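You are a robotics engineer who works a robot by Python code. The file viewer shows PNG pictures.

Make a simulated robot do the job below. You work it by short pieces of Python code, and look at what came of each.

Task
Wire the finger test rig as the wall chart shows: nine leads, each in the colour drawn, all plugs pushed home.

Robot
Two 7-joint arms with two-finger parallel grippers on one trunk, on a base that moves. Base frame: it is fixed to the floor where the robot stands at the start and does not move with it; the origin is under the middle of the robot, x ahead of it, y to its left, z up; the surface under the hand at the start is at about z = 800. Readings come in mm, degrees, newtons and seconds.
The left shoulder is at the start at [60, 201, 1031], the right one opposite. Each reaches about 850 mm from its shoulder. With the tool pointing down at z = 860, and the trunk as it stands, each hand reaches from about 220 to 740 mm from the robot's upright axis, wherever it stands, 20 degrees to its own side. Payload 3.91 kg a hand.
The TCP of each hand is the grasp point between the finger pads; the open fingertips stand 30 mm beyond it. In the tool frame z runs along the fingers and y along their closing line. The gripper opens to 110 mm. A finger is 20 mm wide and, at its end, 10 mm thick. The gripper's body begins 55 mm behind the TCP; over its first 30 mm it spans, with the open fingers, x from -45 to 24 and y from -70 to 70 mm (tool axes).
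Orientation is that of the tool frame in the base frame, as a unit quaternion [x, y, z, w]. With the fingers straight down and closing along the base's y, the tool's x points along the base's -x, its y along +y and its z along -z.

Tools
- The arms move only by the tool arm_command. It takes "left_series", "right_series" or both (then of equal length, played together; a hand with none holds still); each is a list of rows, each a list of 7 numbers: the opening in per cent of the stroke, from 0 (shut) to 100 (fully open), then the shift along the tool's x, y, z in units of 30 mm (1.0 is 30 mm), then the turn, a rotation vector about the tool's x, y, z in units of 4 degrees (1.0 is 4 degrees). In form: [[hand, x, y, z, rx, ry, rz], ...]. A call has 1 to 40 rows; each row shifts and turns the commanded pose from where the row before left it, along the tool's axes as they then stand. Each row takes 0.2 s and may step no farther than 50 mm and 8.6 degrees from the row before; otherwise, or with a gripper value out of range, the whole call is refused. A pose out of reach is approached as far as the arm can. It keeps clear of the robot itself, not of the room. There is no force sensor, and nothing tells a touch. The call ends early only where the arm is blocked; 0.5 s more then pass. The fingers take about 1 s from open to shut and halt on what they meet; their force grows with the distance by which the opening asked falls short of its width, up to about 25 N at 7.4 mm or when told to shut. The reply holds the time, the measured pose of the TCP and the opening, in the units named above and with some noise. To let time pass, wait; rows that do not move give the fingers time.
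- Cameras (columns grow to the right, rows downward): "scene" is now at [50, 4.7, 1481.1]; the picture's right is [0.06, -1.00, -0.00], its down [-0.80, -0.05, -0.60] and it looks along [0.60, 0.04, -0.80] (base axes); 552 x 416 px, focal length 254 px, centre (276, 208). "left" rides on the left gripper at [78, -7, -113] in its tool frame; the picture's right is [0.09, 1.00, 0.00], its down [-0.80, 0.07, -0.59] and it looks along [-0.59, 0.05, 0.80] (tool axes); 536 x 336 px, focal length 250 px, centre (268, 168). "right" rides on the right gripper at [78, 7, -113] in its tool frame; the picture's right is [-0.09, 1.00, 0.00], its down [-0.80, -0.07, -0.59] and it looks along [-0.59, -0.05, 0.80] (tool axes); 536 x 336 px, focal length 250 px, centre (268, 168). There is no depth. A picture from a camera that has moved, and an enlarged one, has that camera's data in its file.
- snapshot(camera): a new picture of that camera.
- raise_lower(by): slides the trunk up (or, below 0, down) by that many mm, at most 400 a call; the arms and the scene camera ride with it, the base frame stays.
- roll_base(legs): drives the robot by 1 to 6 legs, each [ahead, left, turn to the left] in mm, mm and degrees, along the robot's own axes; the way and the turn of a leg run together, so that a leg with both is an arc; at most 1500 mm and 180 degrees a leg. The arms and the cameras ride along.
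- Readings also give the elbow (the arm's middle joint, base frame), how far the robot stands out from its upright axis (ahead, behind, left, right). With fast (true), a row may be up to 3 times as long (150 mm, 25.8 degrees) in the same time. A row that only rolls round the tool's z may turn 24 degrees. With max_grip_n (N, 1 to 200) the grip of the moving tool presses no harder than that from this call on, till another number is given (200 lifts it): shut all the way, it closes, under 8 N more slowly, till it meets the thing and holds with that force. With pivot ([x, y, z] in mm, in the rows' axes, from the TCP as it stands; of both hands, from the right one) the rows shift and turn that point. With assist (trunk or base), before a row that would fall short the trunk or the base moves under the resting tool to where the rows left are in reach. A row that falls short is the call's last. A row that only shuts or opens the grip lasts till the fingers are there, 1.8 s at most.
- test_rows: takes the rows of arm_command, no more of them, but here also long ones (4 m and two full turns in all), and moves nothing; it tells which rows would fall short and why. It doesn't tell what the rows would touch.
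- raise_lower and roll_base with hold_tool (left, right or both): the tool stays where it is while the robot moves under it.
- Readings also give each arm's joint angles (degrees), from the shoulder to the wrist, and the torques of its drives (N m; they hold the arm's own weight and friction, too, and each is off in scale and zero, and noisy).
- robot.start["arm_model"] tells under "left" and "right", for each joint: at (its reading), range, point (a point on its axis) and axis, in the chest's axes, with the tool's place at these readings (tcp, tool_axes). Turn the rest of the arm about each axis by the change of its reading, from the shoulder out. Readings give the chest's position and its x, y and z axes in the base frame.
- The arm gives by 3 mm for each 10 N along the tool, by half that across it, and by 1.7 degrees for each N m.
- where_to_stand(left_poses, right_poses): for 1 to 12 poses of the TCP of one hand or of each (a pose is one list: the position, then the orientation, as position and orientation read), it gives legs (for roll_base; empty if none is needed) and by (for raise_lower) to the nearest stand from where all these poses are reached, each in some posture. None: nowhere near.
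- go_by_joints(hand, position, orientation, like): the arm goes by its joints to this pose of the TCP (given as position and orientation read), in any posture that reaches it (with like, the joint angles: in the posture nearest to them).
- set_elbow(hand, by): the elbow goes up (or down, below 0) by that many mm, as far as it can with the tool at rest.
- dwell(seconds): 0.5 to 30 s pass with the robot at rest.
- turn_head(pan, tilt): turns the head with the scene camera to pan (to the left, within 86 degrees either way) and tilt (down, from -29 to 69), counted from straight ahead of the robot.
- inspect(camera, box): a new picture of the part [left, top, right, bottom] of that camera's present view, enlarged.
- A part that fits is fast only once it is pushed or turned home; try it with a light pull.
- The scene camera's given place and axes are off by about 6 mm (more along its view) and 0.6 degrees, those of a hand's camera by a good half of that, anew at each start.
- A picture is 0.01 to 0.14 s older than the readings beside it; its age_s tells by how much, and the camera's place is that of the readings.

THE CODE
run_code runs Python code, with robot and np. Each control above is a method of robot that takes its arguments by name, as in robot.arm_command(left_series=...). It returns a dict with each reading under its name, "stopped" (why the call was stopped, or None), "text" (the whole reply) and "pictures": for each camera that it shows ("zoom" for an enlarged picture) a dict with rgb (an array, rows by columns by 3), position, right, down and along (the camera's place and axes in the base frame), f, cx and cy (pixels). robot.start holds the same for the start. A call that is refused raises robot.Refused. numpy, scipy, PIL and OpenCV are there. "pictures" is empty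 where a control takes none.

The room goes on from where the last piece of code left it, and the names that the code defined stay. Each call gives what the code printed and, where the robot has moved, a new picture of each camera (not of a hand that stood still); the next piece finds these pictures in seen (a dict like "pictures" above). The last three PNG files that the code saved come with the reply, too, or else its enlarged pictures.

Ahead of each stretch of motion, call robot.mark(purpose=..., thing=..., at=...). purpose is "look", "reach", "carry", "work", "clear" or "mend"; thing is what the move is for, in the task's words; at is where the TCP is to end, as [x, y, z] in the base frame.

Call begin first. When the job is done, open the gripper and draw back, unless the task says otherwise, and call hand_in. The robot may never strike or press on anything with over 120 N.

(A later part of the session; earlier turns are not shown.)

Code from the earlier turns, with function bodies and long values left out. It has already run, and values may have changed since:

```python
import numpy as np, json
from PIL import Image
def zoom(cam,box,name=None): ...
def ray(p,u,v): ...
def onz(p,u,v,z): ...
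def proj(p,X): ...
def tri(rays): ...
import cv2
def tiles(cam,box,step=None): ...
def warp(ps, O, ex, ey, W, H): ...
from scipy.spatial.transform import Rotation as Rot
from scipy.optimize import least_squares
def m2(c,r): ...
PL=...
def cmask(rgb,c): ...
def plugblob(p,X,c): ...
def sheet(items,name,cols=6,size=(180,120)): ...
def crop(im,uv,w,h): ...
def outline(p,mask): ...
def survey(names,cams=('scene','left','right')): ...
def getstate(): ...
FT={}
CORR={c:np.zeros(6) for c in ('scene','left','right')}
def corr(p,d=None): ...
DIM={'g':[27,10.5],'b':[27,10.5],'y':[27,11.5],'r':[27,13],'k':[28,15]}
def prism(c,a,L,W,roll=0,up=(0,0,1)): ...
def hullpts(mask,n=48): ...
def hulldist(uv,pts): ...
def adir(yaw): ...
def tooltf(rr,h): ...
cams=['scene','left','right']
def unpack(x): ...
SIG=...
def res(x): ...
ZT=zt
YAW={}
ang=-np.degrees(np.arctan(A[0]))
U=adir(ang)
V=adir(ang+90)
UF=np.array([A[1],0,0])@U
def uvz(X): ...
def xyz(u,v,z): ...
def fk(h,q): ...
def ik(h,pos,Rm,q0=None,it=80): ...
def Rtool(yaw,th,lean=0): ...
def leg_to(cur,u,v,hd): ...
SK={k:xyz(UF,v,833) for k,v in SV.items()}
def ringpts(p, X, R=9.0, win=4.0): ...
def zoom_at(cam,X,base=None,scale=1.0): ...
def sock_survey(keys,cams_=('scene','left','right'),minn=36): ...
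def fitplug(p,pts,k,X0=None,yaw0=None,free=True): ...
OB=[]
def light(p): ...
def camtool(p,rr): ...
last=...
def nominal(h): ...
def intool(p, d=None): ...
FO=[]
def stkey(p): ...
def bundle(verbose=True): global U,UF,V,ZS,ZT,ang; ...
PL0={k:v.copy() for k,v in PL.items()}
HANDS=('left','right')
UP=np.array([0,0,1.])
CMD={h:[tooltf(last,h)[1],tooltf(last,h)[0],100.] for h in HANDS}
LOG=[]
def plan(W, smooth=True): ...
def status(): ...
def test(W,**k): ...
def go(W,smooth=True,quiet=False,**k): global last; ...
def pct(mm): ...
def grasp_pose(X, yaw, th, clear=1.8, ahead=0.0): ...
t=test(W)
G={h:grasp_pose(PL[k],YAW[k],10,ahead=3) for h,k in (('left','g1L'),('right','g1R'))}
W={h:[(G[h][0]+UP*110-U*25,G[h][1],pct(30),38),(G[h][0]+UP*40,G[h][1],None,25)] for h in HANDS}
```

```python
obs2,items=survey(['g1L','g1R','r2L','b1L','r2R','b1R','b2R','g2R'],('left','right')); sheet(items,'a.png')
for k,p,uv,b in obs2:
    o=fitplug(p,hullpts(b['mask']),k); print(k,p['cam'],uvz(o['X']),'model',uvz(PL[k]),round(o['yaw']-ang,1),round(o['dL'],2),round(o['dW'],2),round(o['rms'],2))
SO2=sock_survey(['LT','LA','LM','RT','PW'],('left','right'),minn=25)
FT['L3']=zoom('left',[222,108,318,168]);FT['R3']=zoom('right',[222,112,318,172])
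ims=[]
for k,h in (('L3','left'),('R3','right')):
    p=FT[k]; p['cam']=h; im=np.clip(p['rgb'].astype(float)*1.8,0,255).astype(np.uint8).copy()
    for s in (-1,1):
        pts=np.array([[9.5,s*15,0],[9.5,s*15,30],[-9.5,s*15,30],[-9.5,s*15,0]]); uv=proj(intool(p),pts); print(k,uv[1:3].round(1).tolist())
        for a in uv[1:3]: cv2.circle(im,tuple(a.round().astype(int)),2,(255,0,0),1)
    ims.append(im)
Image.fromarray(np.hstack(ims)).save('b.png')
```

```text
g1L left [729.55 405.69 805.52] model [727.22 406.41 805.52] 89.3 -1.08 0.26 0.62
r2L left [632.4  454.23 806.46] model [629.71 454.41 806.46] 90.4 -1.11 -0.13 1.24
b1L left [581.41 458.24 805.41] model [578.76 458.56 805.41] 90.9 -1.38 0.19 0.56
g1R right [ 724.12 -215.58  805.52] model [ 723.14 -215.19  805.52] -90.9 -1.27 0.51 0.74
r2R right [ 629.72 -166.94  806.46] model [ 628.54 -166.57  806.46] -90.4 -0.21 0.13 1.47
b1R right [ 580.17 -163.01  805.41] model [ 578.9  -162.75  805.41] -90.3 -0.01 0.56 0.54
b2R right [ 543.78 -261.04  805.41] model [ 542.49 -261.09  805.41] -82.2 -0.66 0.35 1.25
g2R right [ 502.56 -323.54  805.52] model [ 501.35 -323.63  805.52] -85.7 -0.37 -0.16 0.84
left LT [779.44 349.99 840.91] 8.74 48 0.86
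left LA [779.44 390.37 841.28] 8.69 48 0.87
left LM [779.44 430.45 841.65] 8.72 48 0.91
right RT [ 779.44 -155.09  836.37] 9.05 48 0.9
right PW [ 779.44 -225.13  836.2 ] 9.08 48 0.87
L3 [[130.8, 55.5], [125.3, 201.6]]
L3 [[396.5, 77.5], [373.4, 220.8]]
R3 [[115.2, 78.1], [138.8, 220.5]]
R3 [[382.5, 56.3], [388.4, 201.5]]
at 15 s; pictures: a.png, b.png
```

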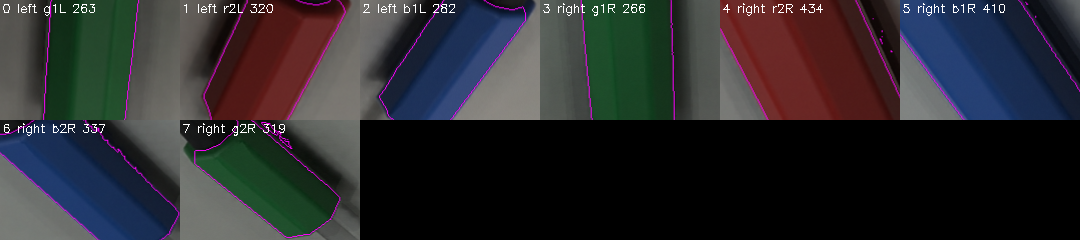

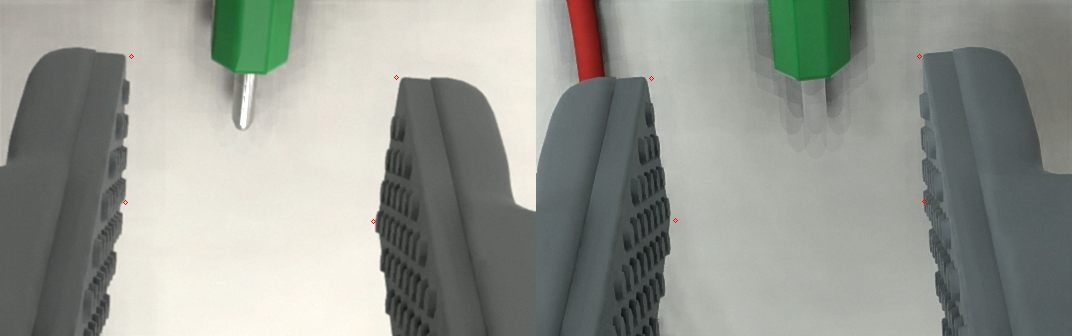

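```python
for k,p,uv,b in obs2:
    if k in('g1L','g1R','b1L','b1R','r2L'): OB.append(('plug',k,light(p),fitplug(p,hullpts(b['mask']),k)['uv']))
for k,p,uv in SO2: OB.append(('sock',k,light(p),uv))
FO=[(p,np.array([X[0],np.sign(X[1])*55.65,30]),uv) for p,X,uv in FO]
for k,pts in dict(L3=[(126,54),(401.5,77.5)],R3=[(109.5,78),(388,53)]).items():
    for s,uv in zip((-1,1),pts): FO.append((light(FT[k]),np.array([9.5,s*15.6,30]),np.array(uv)))
bundle()
for k in PL0: PL[k]=PL0[k].copy()
print(uvz(PL['g1L']),uvz(PL['g1R']))
def truetool(p):
    # tool pose from a hand camera's (corrected) pose
    q=corr(p); c=intool(p); Mw=np.stack([q['right'],q['down'],q['along']],1); Mt=np.stack([c['right'],c['down'],c['along']],1)
    R=Mw@Mt.T; return q['position']-R@c['position'],R
for h in HANDS:
    p=robot.snapshot(camera=h)['pictures'][h]; p['cam']=h; t,R=truetool(p); print(h,'cam-tool minus cmd',uvz(t-CMD[h][0]),uvz(Rot.from_matrix(R@CMD[h][1].T).as_rotvec(degrees=True)))
a=zoom('left',[225,68,314,136]); b=zoom('right',[225,70,314,138]); c=zoom('left',[335,125,440,191]); d=zoom('right',[85,20,180,100])
Image.fromarray(np.clip(np.vstack([np.hstack([a['rgb'],b['rgb']]),np.hstack([c['rgb'],d['rgb']])])*1.5,0,255).astype(np.uint8)).save('a.png')
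```

```text
rms 0.3690727730039649 max 2.1206412974066566
{'scene': array([-5.47,  2.4 ,  3.82,  0.35,  0.38, -0.29]), 'left': array([ 0.41,  1.56, -2.37,  0.27, -0.14, -0.05]), 'right': array([ 0.38, -1.62, -1.47,  0.11, -0.1 ,  0.06])} [1.39 1.48 1.1  0.12 0.12 0.1  0.34 0.46 0.36 0.16 0.1  0.09 0.32 0.36 0.37 0.12 0.1  0.09]
zt,uf,ang,zs,base [801.16 779.48  -9.07 838.22  -0.45  -0.18   0.06] [0.8  0.69 0.09 0.81 0.87 1.12 0.09]
left [ 352.  108. 1203.] [-0.1   0.03 -0.3   0.01 -0.12  0.02]
left [ 484.  203. 1204.] [ 0.23 -0.45  0.16  0.09  0.01  0.08]
left [772. 182. 973.] [ 0.62  0.87  0.68 -0.03  0.11 -0.06]
right [ 326. -180. 1218.] [ 0.11  0.52 -0.23 -0.08 -0.01  0.02]
right [ 413.  -78. 1220.] [-0.52  0.47  1.91 -0.04 -0.06  0.07]
right [ 701. -221.  973.] [-0.18  0.99  0.28 -0.04 -0.02 -0.  ]
scene [  53.   -0. 1485.] [-0.01  0.02 -0.02  0.01 -0.01 -0.03]
scene [ 171.  139. 1485.] [-0.06  0.01  0.03  0.01  0.03  0.01]
{'GRIP': 535.48, 'SLIP': 493.63, 'LM': 436.68, 'LA': 394.83, 'LT': 352.94, 'RM': -70.11, 'RA': -112.0, 'RT': -154.0, 'PW': -223.97, '1': 294.18, '2': 260.26, '3': 226.34, '4': 192.42, '5': 158.5, '6': 124.57, '7': 90.64, '8': 56.72, '9': 22.79, '10': -11.13}
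fingers [-0.22 -1.02 -1.    0.96  0.75 -0.41  0.23 -1.21 -1.33  0.11 -0.83 -0.91  0.89 -0.04  1.69 -4.76  0.79  1.27 -1.16  0.36  1.74  0.26 -1.6   2.53]
[727.87 407.48 806.44] [ 724.1  -215.12  806.44]
left cam-tool minus cmd [ 1.53 -1.55  2.16] [-0.1  -0.17 -0.33]
right cam-tool minus cmd [-1.39  1.99  1.61] [ 0.14 -0.02  0.15]
at 15 s; pictures: a.png
```

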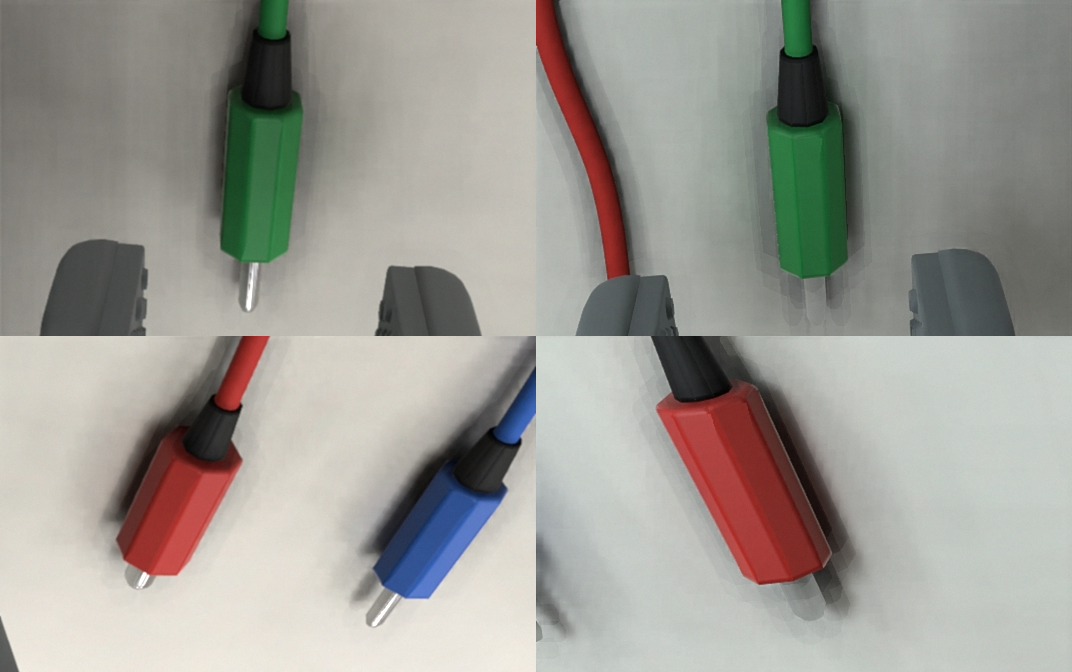

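```python
def refine(cam,obs):
    # obs: (picture,uv,world point,sigma px); gives the correction of this camera at this standstill
    def f(n):
        out=[n/np.array([.9,.9,.9,.15,.15,.15])]
        for p,uv,X,sg in obs: out.append((proj(corr(p,CORR[cam]+n),X)-uv)/sg)
        return np.concatenate(out)
    s=least_squares(f,np.zeros(6)+1e-3,loss='soft_l1',f_scale=2); return s.x,np.abs(s.fun[6:]).max()
def tool_from(p,n):
    q=corr(p,CORR[p['cam']]+n); c=intool(p); Mw=np.stack([q['right'],q['down'],q['along']],1); Mt=np.stack([c['right'],c['down'],c['along']],1)
    R=Mw@Mt.T; return q['position']-R@c['position'],R
OFF={}
for h in HANDS:
    ob=[(o[2],o[3],PL[o[1]] if o[0]=='plug' else SK[o[1]],1.5) for o in OB if o[2]['cam']==h and o[2]['t']==last['t']]
    n,mx=refine(h,ob); t,R=tool_from(ob[0][0],n); OFF[h]=t-CMD[h][0]; print(h,n,mx,uvz(OFF[h]),uvz(Rot.from_matrix(R@CMD[h][1].T).as_rotvec(degrees=True)))
YAW['g1R']=ang-90.0
G={h:grasp_pose(PL[k],YAW[k],10,ahead=3) for h,k in (('left','g1L'),('right','g1R'))}
W={h:[(G[h][0]-OFF[h]+UP*8,G[h][1],None,16),(G[h][0]-OFF[h],G[h][1],None,5)] for h in HANDS}
go(W)
def look2(name='a.png',box={'left':[215,95,325,185],'right':[215,95,325,185]},gain=1.5):
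    ps={}
    for h in HANDS: ps[h]=zoom(h,box[h]); ps[h]['cam']=h; ps[h]['t']=last['t']
    Image.fromarray(np.clip(np.hstack([ps[h]['rgb'] for h in HANDS])*gain,0,255).astype(np.uint8)).save(name); return ps
ps=look2(box={'left':[222,105,311,161],'right':[222,105,311,161]})
for h,k in (('left','g1L'),('right','g1R')):
    p=ps[h]; b=plugblob(p,PL[k],'g'); o=fitplug(p,hullpts(b['mask']),k); print(h,uvz(o['X']),o['yaw']-ang,o['dL'],o['dW'],o['rms'])
    t,R=truetool(p); print('  in tool',R.T@(o['X']-t),'off',uvz(t-CMD[h][0]))
```

```text
left [ 0.7   0.84  0.63 -0.04  0.09 -0.07] 0.5264319073050577 [ 0.54 -0.5   2.39] [-0.06 -0.15 -0.22]
right [-0.17  0.94  0.27 -0.05 -0.03 -0.  ] 0.25131633414002863 [-1.71  1.09  2.18] [0.09 0.01 0.13]
left t 17.1 uvz [727.2 401.1 834. ] meas-cmd [-0.1  1.   2.2] [ 0.03 -0.19 -0.18] w 30.0 q [-10, 64, -20, 57, -14, 61, 96]
right t 17.1 uvz [ 722.7 -209.2  832.6] meas-cmd [-3.1 -0.9  0.5] [0.22 0.2  0.01] w 30.1 q [7, 60, -14, 54, -20, 62, 86]
left [728.77 408.72 806.44] 89.40571793563075 -1.726753227024593 0.18465944185192437 0.7607832338541742
  in tool [-2.93  0.05 28.51] off [1.39 0.86 2.17]
right [ 724.85 -213.33  806.44] -90.22421803120271 -2.168145103279317 0.09419758746601627 1.2141215427671315
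  in tool [-2.82  0.94 27.09] off [-1.8  2.4  0.6]
at 17 s; pictures: scene, right, left, a.png
```

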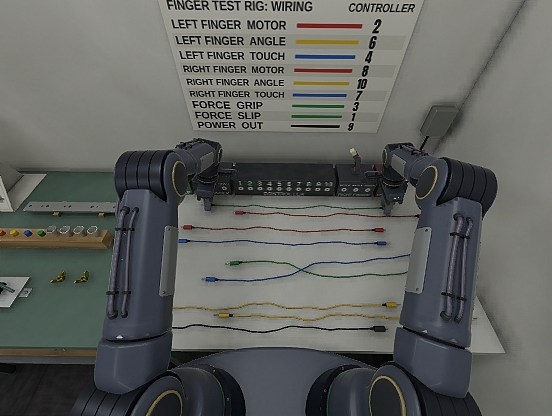

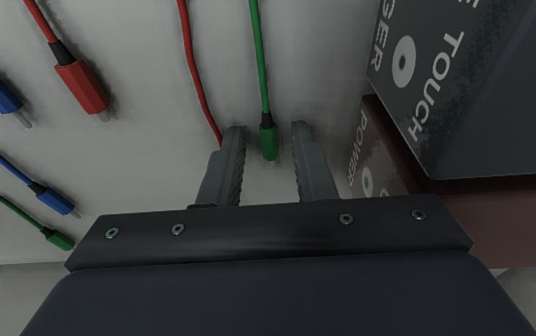

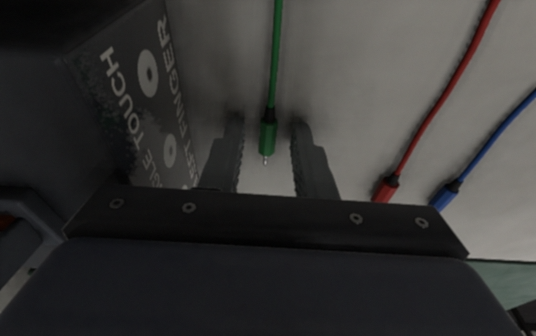

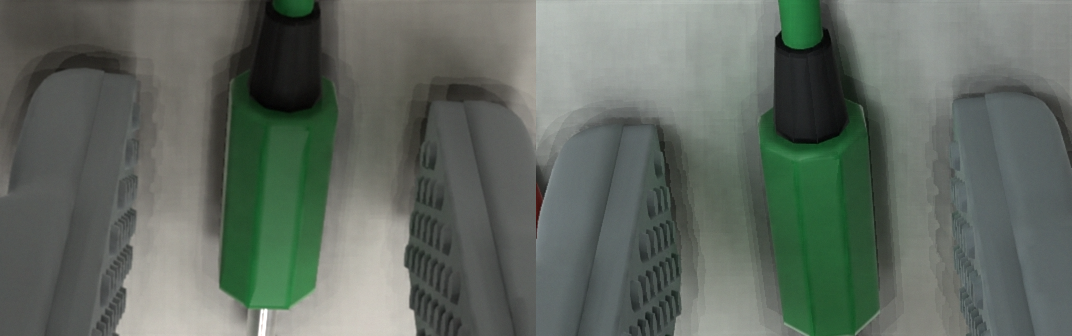

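```python
def zoom_at(cam,X,base=None,scale=1.0):
    if base is None: base=robot.snapshot(camera=cam)['pictures'][cam]
    base['cam']=cam; q=corr(base); d=(X-q['position'])@q['along']
    if d<20: return None
    u,v=proj(q,X); H,W=base['rgb'].shape[:2]
    if not(0<u<W and 0<v<H): return None
    if cam!='scene': scale=max(scale,46*250/d/56)
    w,h=((92,69) if cam=='scene' else (89,56)); w=min(int(w*scale),W);h=min(int(h*scale),H)
    x=int(np.clip(round(u-w/2),0,W-w)); y=int(np.clip(round(v-h/2),0,H-h))
    p=zoom(cam,[x,y,x+w,y+h]); p['cam']=cam; p['t']=last['t']
    return p
def survey(names,cams=('scene','left','right')):
    items=[];obs=[]
    for cam in cams:
        base=robot.snapshot(camera=cam)['pictures'][cam]
        for k in names:
            p=zoom_at(cam,PL[k],base)
            if p is None: continue
            b=plugblob(corr(p),PL[k],k[0])
            if b is None: continue
            s=p['f']/((PL[k]-p['position'])@p['along'])
            obs.append((k,p,b['uv'],b)); items.append((crop(outline(p,b['mask']),b['uv'],57*s,38*s),f"{len(obs)-1} {cam} {k} {b['area']:.0f}"))
    return obs,items
obs3,items=survey(['g1L','g1R','r2L','b1L','r2R','b1R','b2R','g2R'],('left','right')); sheet(items,'a.png',cols=4,size=(270,180))
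NEW=[]
for k,p,uv,b in obs3:
    o=fitplug(p,hullpts(b['mask']),k); print(k,p['cam'],uvz(o['X']),'model',uvz(PL[k]),round(o['yaw']-ang,1),round(o['dL'],2),round(o['dW'],2),round(o['rms'],2))
    if o['rms']<1.3 and abs(o['dL'])<3: NEW.append(('plug',k,light(p),o['uv']))
NEW+=[('sock',k,light(p),uv) for k,p,uv in sock_survey(['LT','LA','RT','PW'],('left','right'),minn=25)]
OB+=NEW; bundle()
for k in PL0: PL[k]=PL0[k].copy()
for h in HANDS:
    ob=[(o[2],o[3],PL[o[1]] if o[0]=='plug' else SK[o[1]],1.5) for o in NEW if o[2]['cam']==h]
    n,mx=refine(h,ob); t,R=tool_from(ob[0][0],n); OFF[h]=t-CMD[h][0]; print(h,n,mx,uvz(OFF[h]),'low corner over table',(t+R@[10,0,30])[2]-ZT,'plug in tool',R.T@(PL['g1'+h[0].upper()]-t))
```

```text
g1L left [728.78 408.71 806.44] model [727.87 407.48 806.44] 89.5 -1.79 0.15 0.75
r2L left [631.44 454.29 807.38] model [630.2  455.8  807.38] 89.4 -7.95 0.45 6.36
b1L left [579.59 458.38 806.33] model [578.94 459.72 806.33] 90.6 -0.0 0.2 2.79
g1R right [ 724.84 -213.34  806.44] model [ 724.1  -215.12  806.44] -90.0 -2.04 0.02 0.94
r2R right [ 630.93 -164.56  807.38] model [ 628.97 -166.16  807.38] -90.2 -0.32 0.25 1.04
b2R right [ 544.58 -258.48  806.33] model [ 542.77 -260.75  806.33] -82.2 0.43 -0.08 1.38
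g2R right [ 503.63 -321.38  806.44] model [ 501.59 -323.35  806.44] -86.3 -0.17 -0.39 1.29
left LT [779.48 353.06 839.91] 8.89 48 0.92
left LA [779.48 394.21 839.92] 8.85 48 0.87
right RT [ 779.48 -152.12  838.27] 8.93 48 0.93
right PW [ 779.48 -221.01  838.39] 8.93 42 0.85
rms 0.3878862376640831 max 2.3941623143426667
{'scene': array([-5.41,  1.98,  3.63,  0.31,  0.35, -0.29]), 'left': array([ 0.4 ,  1.55, -2.3 ,  0.27, -0.13, -0.05]), 'right': array([ 0.31, -1.36, -1.43,  0.2 , -0.07,  0.06])} [1.35 1.44 1.01 0.11 0.11 0.09 0.32 0.44 0.35 0.15 0.1  0.08 0.28 0.32 0.36 0.1  0.08 0.08]
zt,uf,ang,zs,base [800.72 779.88  -9.06 837.69  -0.52  -0.27   0.05] [0.63 0.52 0.07 0.65 0.85 1.09 0.09]
left [ 352.  108. 1203.] [-0.    0.03 -0.28  0.   -0.11  0.02]
left [ 484.  203. 1204.] [ 0.51 -0.42  0.2   0.08  0.04  0.08]
left [772. 182. 973.] [ 0.28  1.    1.23 -0.04  0.11 -0.06]
left [773. 185. 932.] [ 0.55 -0.41 -0.15  0.04  0.02  0.  ]
right [ 326. -180. 1218.] [ 0.07  0.57 -0.13 -0.13 -0.02  0.02]
right [ 413.  -78. 1220.] [-0.33  0.63  2.15 -0.08 -0.06  0.06]
right [ 701. -221.  973.] [ 0.09  0.44  0.28 -0.05 -0.   -0.02]
right [ 705. -224.  931.] [-0.31  1.27  0.02  0.06  0.01  0.03]
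scene [  53.   -0. 1485.] [-0.    0.04 -0.04  0.01 -0.   -0.03]
scene [ 171.  139. 1485.] [-0.07 -0.01  0.05  0.01  0.02  0.01]
{'GRIP': 536.33, 'SLIP': 494.42, 'LM': 437.43, 'LA': 395.51, 'LT': 353.55, 'RM': -69.85, 'RA': -111.76, 'RT': -153.77, 'PW': -223.78, '1': 294.73, '2': 260.78, '3': 226.83, '4': 192.88, '5': 158.92, '6': 124.97, '7': 91.01, '8': 57.06, '9': 23.11, '10': -10.84}
fingers [-0.51 -1.01 -1.27  1.04  0.86 -0.37  0.3  -1.12 -1.37 -0.06 -0.97 -0.9   0.87 -0.21  1.7  -4.8   0.68  1.29 -1.17  0.39  1.79  0.09 -1.54  2.37]
left [ 0.49 -0.44 -0.12  0.04  0.04 -0.  ] 0.22922423881936993 [0.85 0.36 1.86] low corner over table 1.7261398896444007 plug in tool [-2.93  0.08 28.63]
right [-0.3   1.18  0.02  0.04  0.    0.02] 0.6589424013433813 [-2.17  1.67  1.36] low corner over table 1.4366836939821042 plug in tool [-3.48  0.9  28.43]
at 17 s; pictures: a.png
```

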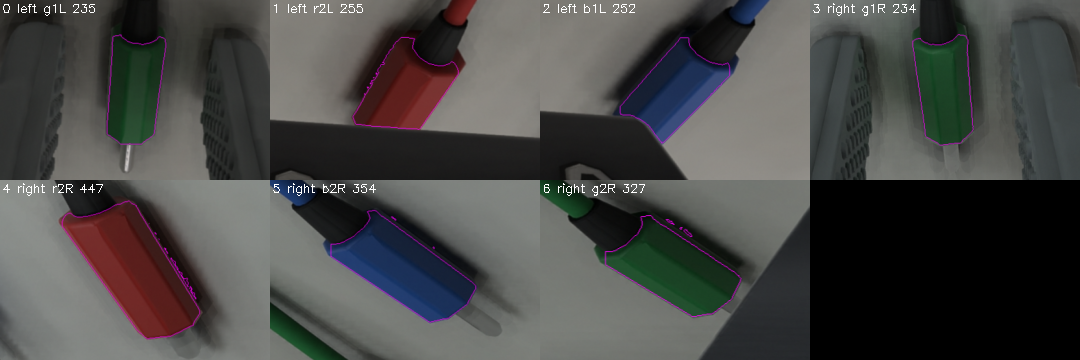

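```python
BOX={'left':[218,108,318,192],'right':[222,110,322,194]}
REF=look2('a.png',BOX)
robot.mark(purpose='reach',thing='both plugs of the first green lead',at=G['left'][0].round().tolist())
W={'left':[(CMD['left'][0]-UP*0.6,CMD['left'][1],0,5)],'right':[(CMD['right'][0]-UP*0.3+CMD['right'][1][:,1]*0.9,CMD['right'][1],0,5)]}
go(W,smooth=False,quiet=True)
go({h:[(CMD[h][0],CMD[h][1],0,5)] for h in HANDS},smooth=False)
GR=look2('b.png',BOX)
```

```text
left t 18.2 uvz [727.3 400.6 834.1] meas-cmd [0.  0.5 2.9] [ 0.11 -0.11 -0.18] w 10.6 q [-10, 64, -20, 57, -14, 61, 96]
right t 18.2 uvz [ 724.7 -208.4  832.5] meas-cmd [-2.  -0.   0.7] [ 0.21  0.36 -0.  ] w 10.9 q [7, 60, -13, 53, -20, 62, 86]
at 18 s; pictures: scene, right, left, a.png, b.png
```

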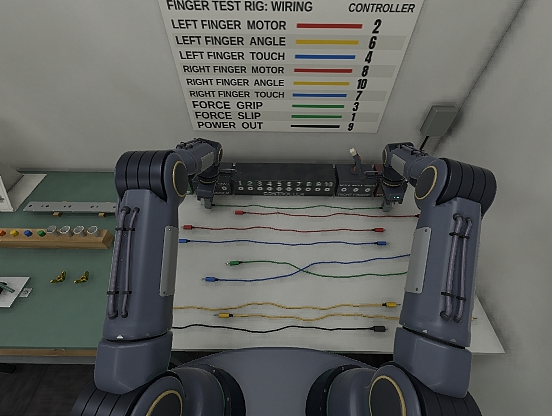

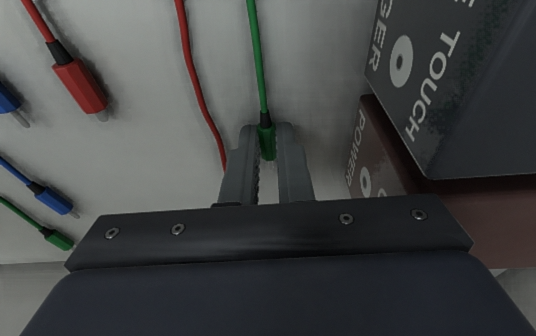

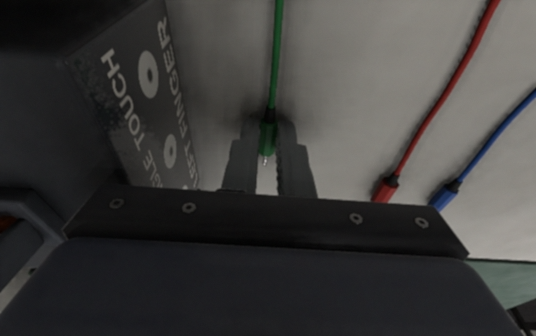

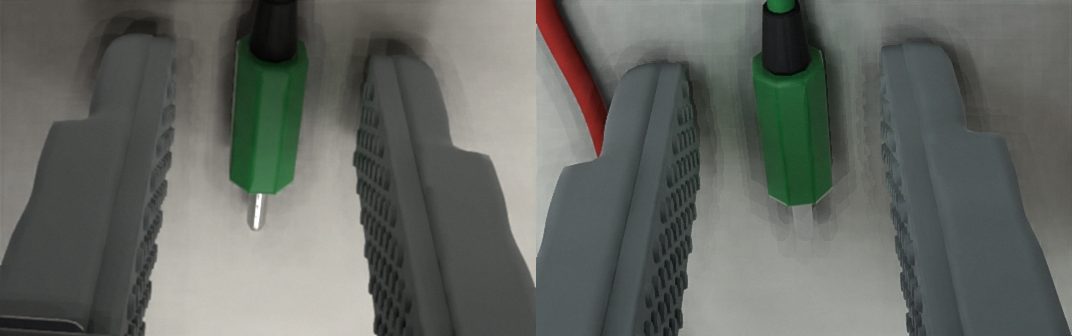

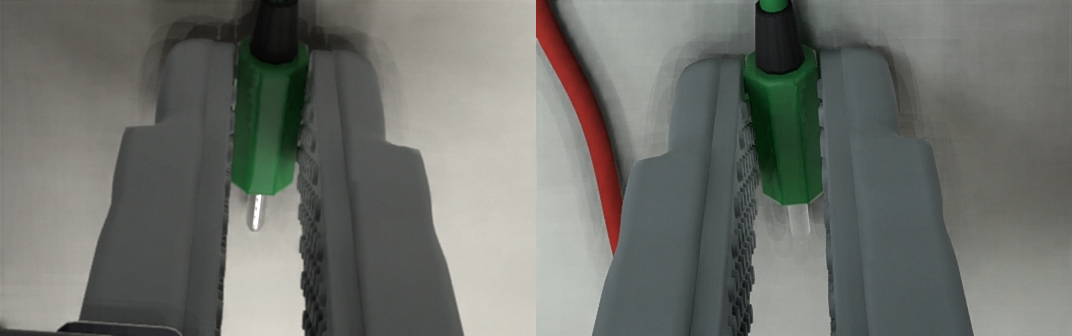

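```python
TIP={};AX={}
for h,uv,fr in (('left',(255.0,226),(256.5,194.5)),('right',(265,232),(263,204.5))):
    q=intool(GR[h]); th=np.radians(10); upT=np.array([-np.sin(th),0,-np.cos(th)]); axT=np.array([-np.cos(th),0,np.sin(th)])
    c=np.array([-3,0,28.0 if h=='left' else 28.1])
    o,d=ray(q,*uv); X=o+d*((c-o)@upT)/(d@upT)          # centre of the rounded tip
    o,d=ray(q,*fr); F=o+d*((c+upT*5.25-o)@upT)/(d@upT)-upT*5.25   # front face of the body
    print(h,'tip centre',X,'front',F,'pin to tip centre',(X-F)@axT)
    TIP[h]=X+axT*1.5; AX[h]=axT
z=zoom('left',[250,145,282,177]);z2=zoom('right',[254,148,286,180])
Image.fromarray(np.clip(np.hstack([z['rgb'],z2['rgb']])*1.5,0,255).astype(np.uint8)).save('a.png'); print(z['f'],z['rgb'].shape)
```

```text
left tip centre [-26.97   0.01  32.23] front [-14.26  -0.59  29.99] pin to tip centre 12.897153777197488
right tip centre [-26.86   0.04  32.31] front [-14.85   0.55  30.19] pin to tip centre 12.197171045336448
2622.8 (336, 536, 3)
at 18 s; pictures: a.png
```

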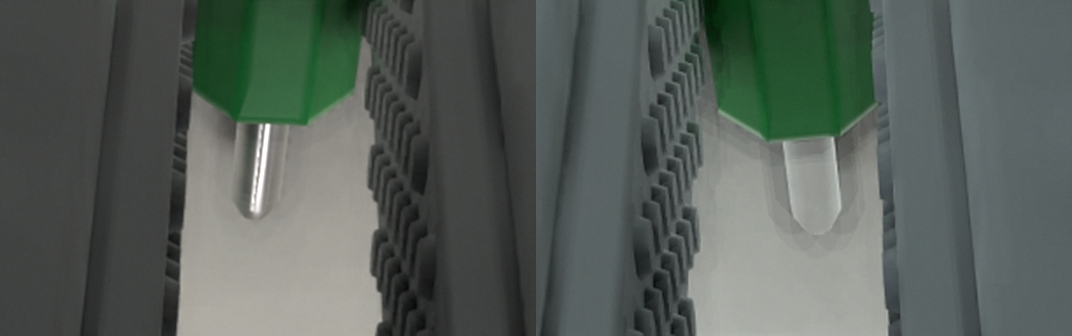

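```python
def Rins(h):
    ax=AX[h]/np.linalg.norm(AX[h]); y=np.array([0,1.,0]); y=y-ax*(y@ax); y/=np.linalg.norm(y)
    return np.stack([U,V,UP],1)@np.stack([ax,y,np.cross(ax,y)],1).T
def sock_pose(h,k,gap,off=None):
    R=Rins(h); return SK[k]-U*gap-R@TIP[h]-(OFF[h] if off is None else off),R
print(Rins('left').round(3),Rtool(ang,10).round(3))
pL,RL=sock_pose('left','GRIP',15); pR,RR=sock_pose('right','3',15); print(uvz(pL),uvz(pR))
zg=CMD['left'][0][2]
W={'left':[(xyz(724,408,zg+28),CMD['left'][1],0,14),(xyz(708,490,zg+50),Rtool(ang+40,10),0,30),(pL,RL,0,25)],
   'right':[(xyz(721,-192,zg+28),CMD['right'][1],0,14),(xyz(708,-60,zg+60),Rtool(ang-40,10),0,30),(xyz(712,70,zg+60),RR,0,30)]}
test(W)
robot.mark(purpose='carry',thing='green lead to FORCE GRIP and controller 3',at=pL.round().tolist())
go(W)
def topmap(name='a.png',box=(135,160,475,345),u1=830,u0=290,v1=600,v0=-390,s=1.15):
    T=tiles('scene',list(box),step=(138,104))
    for p in T: p['cam']='scene'
    img=warp([corr(p) for p in T],xyz(u1,v1,ZT+3),-V/s,-U/s,int((v1-v0)*s),int((u1-u0)*s))
    for u in range(300,u1,50): cv2.putText(img,str(u),(2,int((u1-u)*s)),0,0.35,(255,255,0),1)
    for v in range(-300,v1,100): cv2.putText(img,str(v),(int((v1-v)*s),10),0,0.35,(255,255,0),1); cv2.line(img,(int((v1-v)*s),0),(int((v1-v)*s),14),(255,255,0))
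    Image.fromarray(img).save(name)
topmap()
```

```text
[[-0.97  0.16  0.17]
 [ 0.15  0.99 -0.03]
 [-0.17  0.   -0.98]] [[-0.97  0.16  0.17]
 [ 0.15  0.99 -0.03]
 [-0.17 -0.   -0.98]]
[730.38 535.96 862.88] [733.48 225.13 863.47]
18 rows: every row is in reach
left t 22.7 uvz [729.  538.5 862.6] meas-cmd [-1.4  2.6 -0.3] [-0.36 -0.16  0.16] w 10.9 q [18, 53, 6, 59, -26, 55, -5]
right t 22.7 uvz [710.4  71.6 893.2] meas-cmd [-1.6  1.6  2. ] [ 0.45  0.25 -0.23] w 10.9 q [-8, 54, 8, 71, -34, 55, 32]
at 23 s; pictures: scene, right, left, a.png
```

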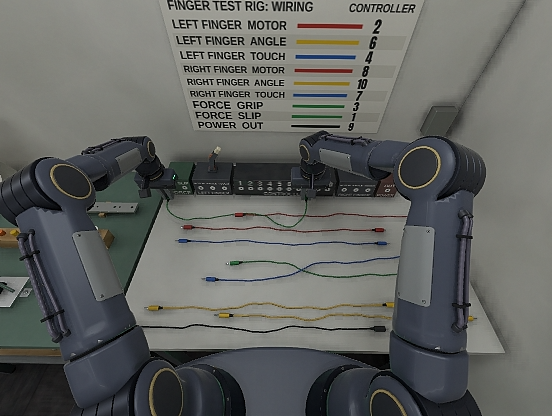

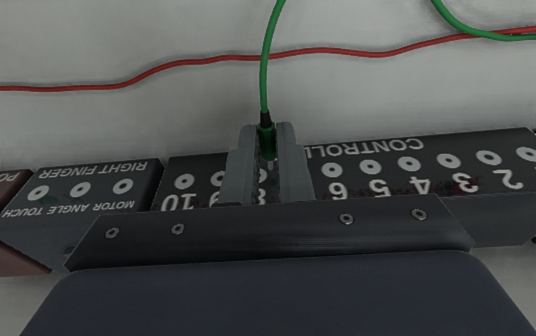

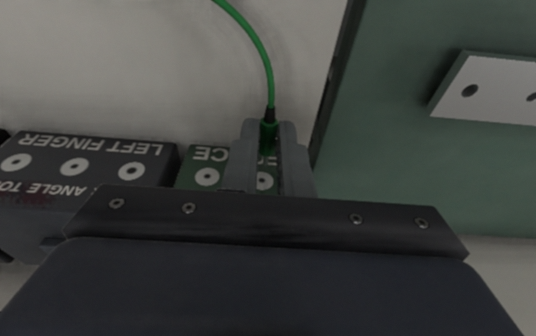

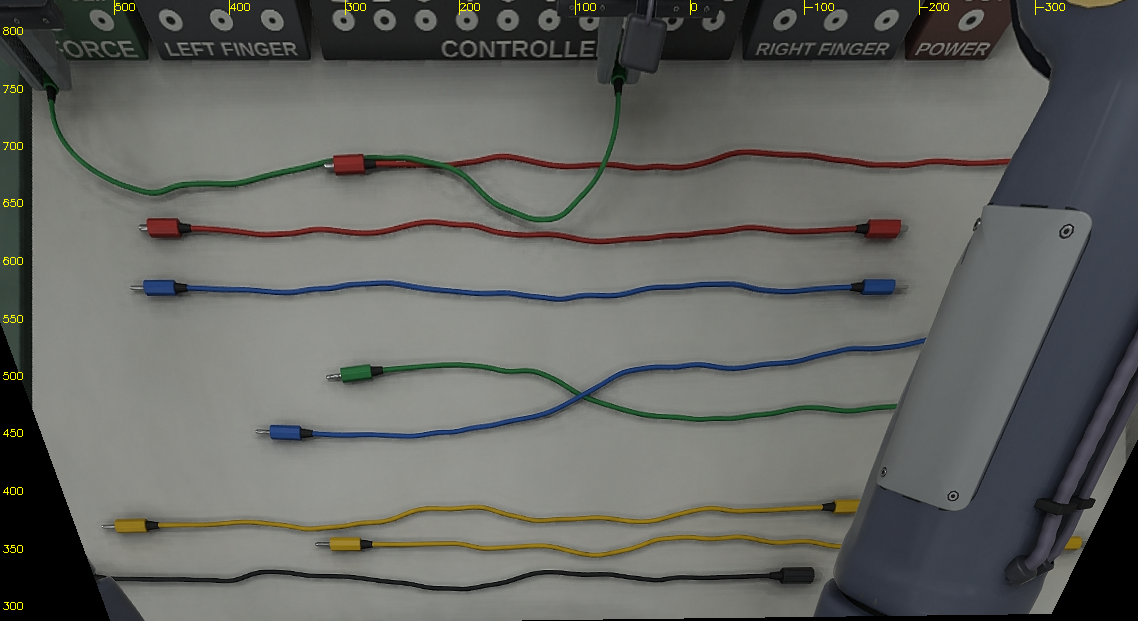

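```python
SO4=sock_survey(['GRIP','SLIP','LM','LA','LT'],('left',),minn=18)
SO5=sock_survey(['2','3','4','5','6','10','RM','RA','RT'],('right',),minn=25)
ps=look2('a.png',BOX)
z=zoom('left',[235,140,295,196],'b.png')
```

```text
left GRIP [779.88 535.74 837.84] 9.05 31 0.75
left SLIP [779.88 493.81 837.92] 9.05 48 0.94
left LM [779.88 437.   838.02] 9.05 48 0.96
left LA [779.88 395.26 838.09] 9.0 48 0.94
left LT [779.88 353.46 838.17] 9.03 40 0.89
right 2 [779.88 262.03 835.31] 9.12 48 0.96
right 3 [779.88 227.94 835.32] 9.06 48 0.94
right 4 [779.88 193.85 835.33] 9.12 48 0.94
right 5 [779.88 159.77 835.35] 9.08 48 0.92
right 6 [779.88 125.6  835.36] 9.07 48 0.94
right 10 [779.88 -10.68 835.4 ] 9.06 48 0.94
right RM [779.88 -69.89 835.41] 9.1 48 0.95
right RA [ 779.88 -111.9   835.44] 9.08 48 0.93
right RT [ 779.88 -154.03  835.44] 9.09 48 0.93
at 23 s; pictures: a.png, b.png
```

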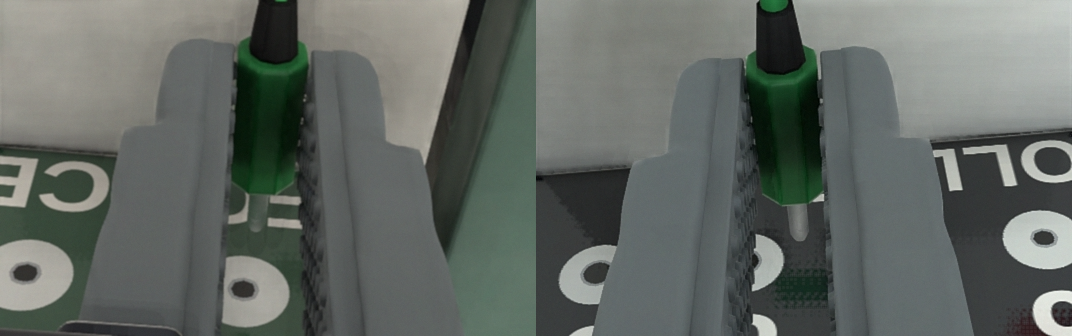

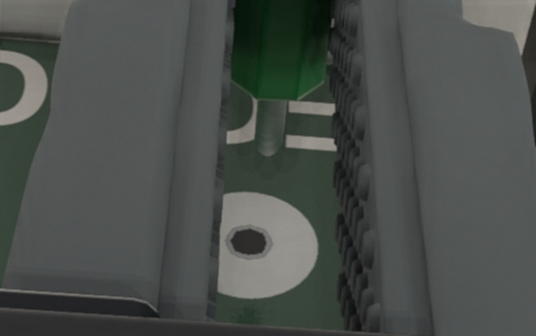

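```python
OB+=[('sock',k,light(p),uv) for k,p,uv in SO4+SO5]; old_corr={c:CORR[c].copy() for c in CORR}
tipcam={h:None for h in HANDS}
def to_cam(h,X):
    q=intool({'cam':h,'position':0,'right':0,'down':0,'along':0}); return np.stack([q['right'],q['down'],q['along']])@(X-q['position'])
def from_cam(h,Y):
    q=intool({'cam':h,'position':0,'right':0,'down':0,'along':0}); return np.stack([q['right'],q['down'],q['along']],1)@Y+q['position']
tc={h:to_cam(h,TIP[h]) for h in HANDS}
bundle()
for h in HANDS: TIP[h]=from_cam(h,tc[h]); print(TIP[h])
def locate(h,so):
    ob=[(p,uv,SK[k],0.5) for k,p,uv in so if p['cam']==h]
    n,mx=refine(h,ob); t,R=tool_from(ob[0][0],n); return t,R,n,mx
for h,so,k in (('left',SO4,'GRIP'),('right',SO5,'3')):
    t,R,n,mx=locate(h,so); print(h,n,mx,'off',uvz(t-CMD[h][0]),uvz(Rot.from_matrix(R@CMD[h][1].T).as_rotvec(degrees=True)),'tip-socket',uvz(t+R@TIP[h]-SK[k]),'axis',uvz(R@AX[h]).round(4).tolist())
```

```text
rms 0.3851577511883215 max 2.64051444839942
{'scene': array([-5.58,  1.98,  3.92,  0.3 ,  0.37, -0.29]), 'left': array([ 0.42,  1.6 , -2.24,  0.3 , -0.14, -0.03]), 'right': array([ 0.31, -1.38, -1.47,  0.19, -0.08,  0.06])} [1.3  1.43 0.93 0.11 0.11 0.09 0.3  0.43 0.35 0.14 0.09 0.08 0.25 0.31 0.34 0.1  0.08 0.07]
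zt,uf,ang,zs,base [800.59 779.81  -9.06 837.52  -0.59  -0.31   0.04] [0.55 0.46 0.07 0.54 0.82 1.07 0.09]
left [ 352.  108. 1203.] [-0.04 -0.01 -0.15  0.   -0.11  0.01]
left [ 484.  203. 1204.] [ 0.44 -0.42  0.35  0.08  0.05  0.07]
left [709. 424. 962.] [ 0.48 -0.17 -0.11  0.02  0.    0.06]
left [772. 182. 973.] [ 0.29  0.89  1.27 -0.03  0.12 -0.05]
left [773. 185. 932.] [ 0.61 -0.55 -0.14  0.05  0.02  0.01]
right [ 326. -180. 1218.] [ 0.12  0.48  0.02 -0.11 -0.03  0.02]
right [ 413.  -78. 1220.] [-0.23  0.57  2.38 -0.06 -0.07  0.05]
right [618. -19. 990.] [-0.33  1.09 -0.54 -0.11 -0.01  0.01]
right [ 701. -221.  973.] [ 0.03  0.31  0.39 -0.04 -0.   -0.03]
right [ 705. -224.  931.] [-0.38  1.14  0.13  0.07  0.01  0.02]
scene [  53.   -0. 1485.] [ 0.    0.04 -0.07  0.   -0.   -0.03]
scene [ 171.  139. 1485.] [-0.07 -0.01  0.09  0.01  0.02  0.01]
{'GRIP': 536.18, 'SLIP': 494.19, 'LM': 437.27, 'LA': 395.4, 'LT': 353.45, 'RM': -69.84, 'RA': -111.74, 'RT': -153.74, 'PW': -223.76, '1': 294.63, '2': 260.7, '3': 226.77, '4': 192.83, '5': 158.89, '6': 124.94, '7': 90.99, '8': 57.04, '9': 23.1, '10': -10.84}
fingers [-0.76 -0.8  -1.46  1.31  0.96 -0.5   0.46 -1.15 -1.2  -0.13 -0.8  -1.02  0.8  -0.33  1.64 -4.97  0.54  1.37 -1.22  0.37  1.86  0.01 -1.53  2.27]
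[-28.46   0.01  32.55]
[-28.33   0.03  32.52]
left [ 0.47 -0.17 -0.12  0.02  0.01  0.06] 0.12368055724550686 off [-0.74  1.19  1.43] [-0.27 -0.2   0.15] tip-socket [-16.39   0.93  -0.2 ] axis [1.0, 0.0026, 0.0035]
right [-0.32  1.09 -0.54 -0.11 -0.01  0.01] 0.49338790237925423 off [-2.22  2.07  1.82] [ 0.43  0.12 -0.11] tip-socket [ -36.54 -154.54   28.37] axis [1.0, -0.002, -0.0021]
at 23 s; pictures: none, as the robot has not moved
```

```python
def sock_survey(keys,cams_=('scene','left','right'),minn=36,verbose=False):
    out=[]
    for cam in cams_:
        base=robot.snapshot(camera=cam)['pictures'][cam]
        for k in keys:
            p=zoom_at(cam,SK[k],base)
            if p is None: continue
            o=ringpts(p,SK[k])
            if o is None or o['score']<0.55 or o['n']<minn or abs(o['R']-9.05)>0.3 or np.linalg.norm(o['X']-SK[k])>6: continue
            out.append((k,p,o['uv']))
            if verbose: print(cam,k,uvz(o['X']),round(o['R'],2),o['n'],round(o['score'],2))
    return out
def where(h,k,minn=24):
    keys=[j for j in SK if abs((SK[j]-SK[k])@V)<190]
    so=sock_survey(keys,(h,),minn=minn)
    t,R,n,mx=locate(h,so); e=t+R@TIP[h]-SK[k]; OFF[h]=t-CMD[h][0]
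    print(h,k,'seen',[s[0] for s in so],'fit',round(mx,2),'off',uvz(OFF[h]).round(2),'tip-socket',uvz(e).round(2),'axis deg',np.degrees(uvz(R@AX[h])[1:]).round(2))
    return e,t,R
def closeup(hs,name='a.png',gain=1.5,ks=None):
    ims=[]
    for h in hs:
        base=robot.snapshot(camera=h)['pictures'][h]; base['cam']=h; u,v=proj(intool(base),TIP[h])
        p=zoom(h,[u-40,v-34,u+40,v+16]); p['cam']=h; im=np.clip(p['rgb']*gain,0,255).astype(np.uint8).copy()
        a=proj(intool(p),TIP[h]-AX[h]*1.5); cv2.circle(im,tuple(int(round(b)) for b in a),2,(255,0,0),-1); ims.append(im)
    Image.fromarray(np.hstack(ims)).save(name)
e,t,R=where('left','GRIP')
robot.mark(purpose='work',thing='green plug into FORCE GRIP',at=(CMD['left'][0]-e+U*14).round().tolist())
tgt=CMD['left'][0]-e-U*2
go({'left':[(tgt,CMD['left'][1],0,5)]})
e,t,R=where('left','GRIP'); closeup(['left']); print(last['left_joint torques'])
```

```text
left GRIP seen ['GRIP', 'SLIP', 'LM', 'LA', 'LT'] fit 0.14 off [-0.76  1.19  1.45] tip-socket [-16.41   0.93  -0.19] axis deg [0.16 0.2 ]
left t 24.1 uvz [744.3 537.6 865. ] meas-cmd [-0.5  2.6  1.9] [-0.36 -0.16  0.16] w 10.9 q [17, 55, 6, 54, -25, 58, -5]
right t 24.1 uvz [710.   70.  893.7] meas-cmd [-2.   0.   2.5] [ 0.45  0.25 -0.23] w 10.9 q [-8, 54, 8, 71, -34, 55, 32]
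left GRIP seen ['GRIP', 'SLIP', 'LM', 'LA'] fit 0.19 off [-0.41  1.46  1.18] tip-socket [-1.69  0.23 -0.3 ] axis deg [0.12 0.14]
[-5.8, -18.59, 2.59, -7.17, 0.07, -0.2, -0.13]
at 24 s; pictures: scene, left, a.png
```

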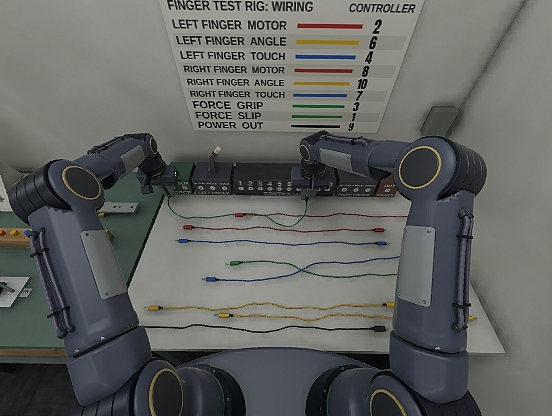

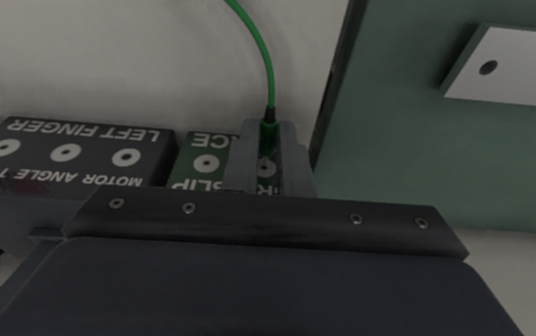

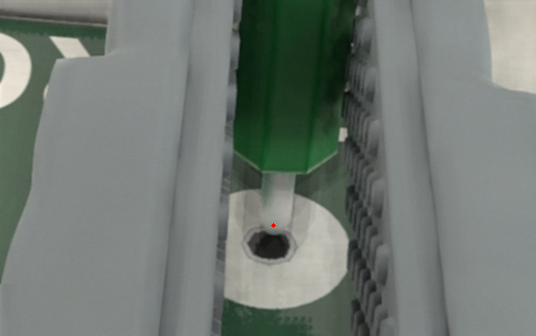

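```python
off0=OFF['left'].copy()
go({'left':[(CMD['left'][0]-e+U*8,CMD['left'][1],0,3.5)]})
e,t,R=where('left','GRIP'); print('lag',uvz(OFF['left']-off0)); closeup(['left']); print(last['left_joint torques'])
```

```text
left t 25.3 uvz [753.4 535.5 865. ] meas-cmd [-1.1  0.7  1.6] [-0.26 -0.03  0.17] w 10.8 q [17, 57, 6, 50, -25, 60, -6]
right t 25.3 uvz [710.   69.9 893.6] meas-cmd [-2.  -0.1  2.4] [ 0.45  0.25 -0.23] w 10.9 q [-8, 54, 8, 71, -34, 55, 32]
left GRIP seen ['SLIP', 'LM', 'LA'] fit 0.08 off [-1.75  1.44  2.49] tip-socket [ 6.57 -0.08  1.19] axis deg [ 0.06 -0.07]
lag [-1.33 -0.01  1.31]
[-6.65, -18.75, 3.05, -8.98, 0.12, -0.83, -0.13]
at 25 s; pictures: scene, left, a.png
```

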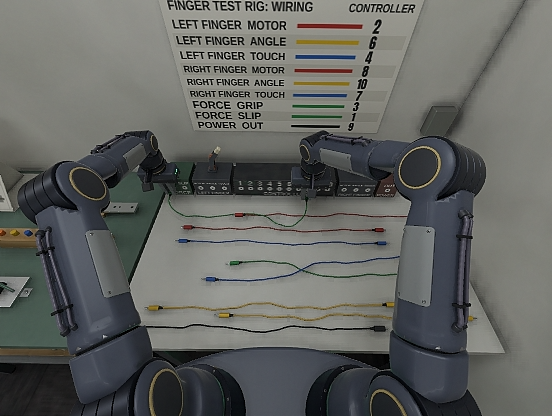

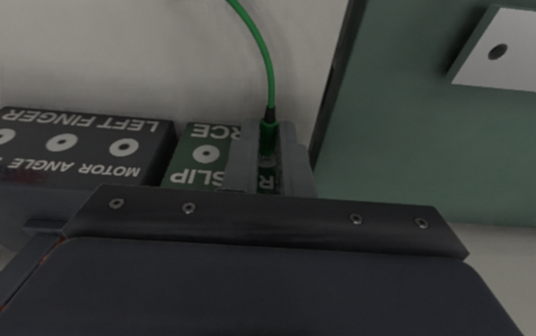

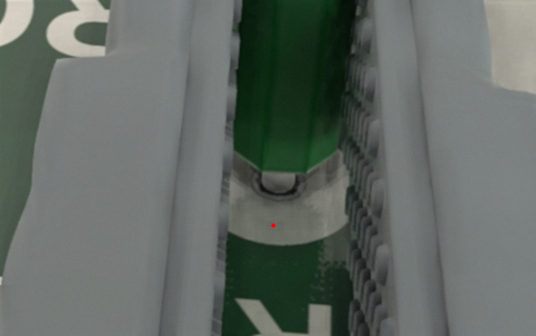

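```python
go({'left':[(CMD['left'][0]+U*8+UP*0.3,CMD['left'][1],0,3)]})
e,t,R=where('left','GRIP'); print('lag',uvz(OFF['left']-off0)); closeup(['left']); print(last['left_joint torques'])
zz=zoom_at('scene',SK['GRIP']-U*15); Image.fromarray(zz['rgb']).save('b.png')
```

```text
left t 26.6 uvz [758.1 535.7 865.6] meas-cmd [-4.4  0.9  1.9] [-0.3   0.54  0.18] w 10.8 q [16, 59, 6, 47, -25, 62, -7]
right t 26.6 uvz [709.9  69.8 893.6] meas-cmd [-2.1 -0.2  2.4] [ 0.45  0.25 -0.23] w 10.9 q [-8, 54, 8, 71, -34, 55, 32]
left GRIP seen ['SLIP', 'LM', 'LA'] fit 0.17 off [-3.83  1.51  2.69] tip-socket [12.29  0.05  1.44] axis deg [ 0.14 -0.48]
lag [-3.41  0.05  1.51]
[-6.6, -19.27, 3.18, -10.78, 0.11, -2.08, -0.13]
at 27 s; pictures: scene, left, a.png, b.png
```

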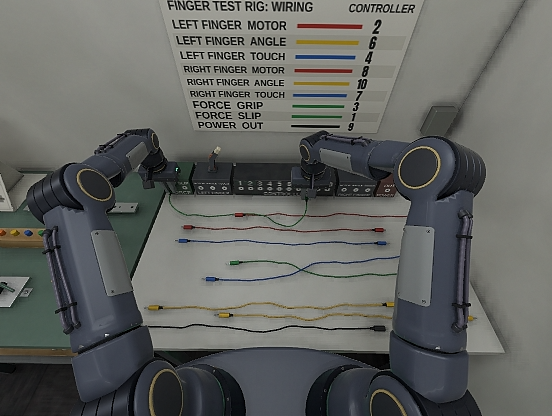

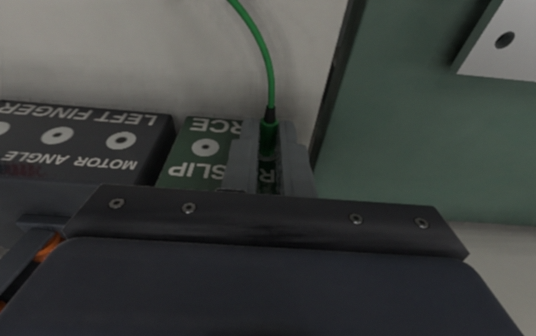

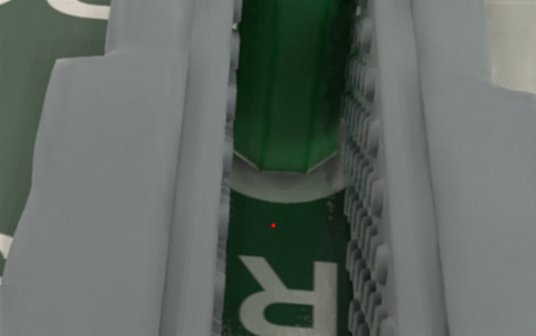

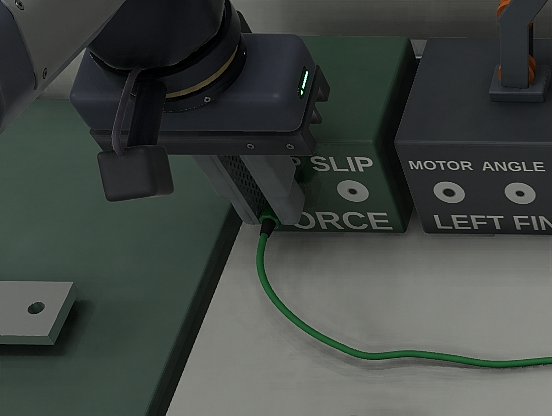

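```python
go({'left':[(CMD['left'][0]+U*2.5,CMD['left'][1],0,2.5)]})
e,t,R=where('left','GRIP'); print('lag',uvz(OFF['left']-off0)); closeup(['left']); print(last['left_joint torques'])
```

```text
left t 27.2 uvz [759.4 535.9 865.9] meas-cmd [-5.6  1.1  2.2] [-0.3   0.54  0.18] w 10.8 q [16, 59, 6, 46, -25, 62, -7]
right t 27.2 uvz [709.5  69.9 894.1] meas-cmd [-2.5 -0.1  2.9] [ 0.46  0.14 -0.22] w 10.9 q [-8, 54, 8, 71, -34, 55, 32]
left GRIP seen ['SLIP', 'LM', 'LA'] fit 0.19 off [-5.11  1.44  2.47] tip-socket [13.43 -0.04  1.13] axis deg [ 0.1  -0.65]
lag [-4.7  -0.02  1.29]
[-7.91, -19.08, 3.65, -11.8, 0.39, -2.88, -0.16]
at 27 s; pictures: scene, a.png
```

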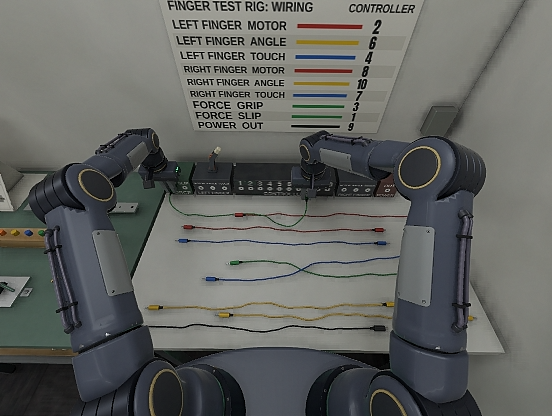

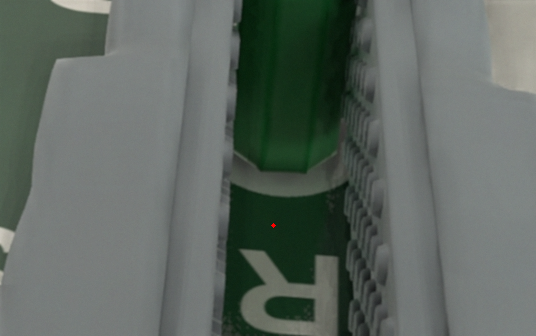

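```python
go({'left':[(CMD['left'][0]+U*2.5,CMD['left'][1],0,2.5)]})
e,t,R=where('left','GRIP'); print('lag',uvz(OFF['left']-off0)); closeup(['left']); print(last['left_joint torques'])
```

```text
left t 28.1 uvz [759.9 536.  865.8] meas-cmd [-7.6  1.2  2.1] [-0.36  1.23  0.17] w 10.6 q [16, 60, 6, 45, -25, 64, -7]
right t 28.1 uvz [709.1  71.3 892.9] meas-cmd [-2.9  1.3  1.7] [ 0.46  0.14 -0.22] w 10.9 q [-8, 54, 8, 70, -34, 55, 32]
left GRIP seen ['SLIP', 'LM', 'LA'] fit 0.17 off [-7.06  1.52  2.28] tip-socket [13.7   0.01  0.59] axis deg [ 0.09 -1.24]
lag [-6.64  0.06  1.09]
[-8.53, -18.84, 4.11, -13.27, 0.67, -4.38, -0.19]
at 28 s; pictures: scene, a.png
```

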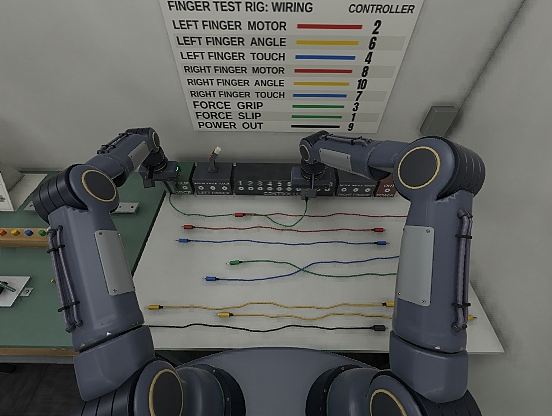

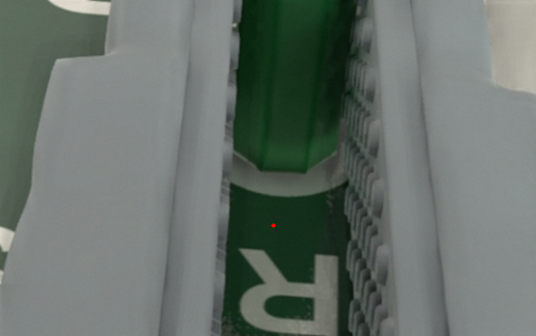

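```python
robot.mark(purpose='work',thing='light pull on the green plug in FORCE GRIP',at=(CMD['left'][0]-U*8).round().tolist())
go({'left':[(CMD['left'][0]-U*8.2,CMD['left'][1],0,4.2)]})
e,t,R=where('left','GRIP'); print('lag',uvz(OFF['left']-off0)); closeup(['left']); print(last['left_joint torques'])
```

```text
left t 29.6 uvz [759.5 536.8 865.3] meas-cmd [0.3 2.  1.6] [-0.26 -0.15  0.29] w 10.8 q [16, 58, 6, 48, -25, 61, -6]
right t 29.6 uvz [709.9  69.9 893.4] meas-cmd [-2.1 -0.1  2.2] [ 0.45  0.25 -0.23] w 10.9 q [-8, 54, 8, 71, -34, 55, 32]
left GRIP seen ['SLIP', 'LM', 'LA'] fit 0.09 off [0.28 1.49 1.76] tip-socket [13.49  0.05  0.87] axis deg [0.13 0.13]
lag [0.69 0.03 0.58]
[-6.02, -19.82, 2.71, -6.75, 0.34, -0.12, -0.16]
at 30 s; pictures: scene, a.png
```

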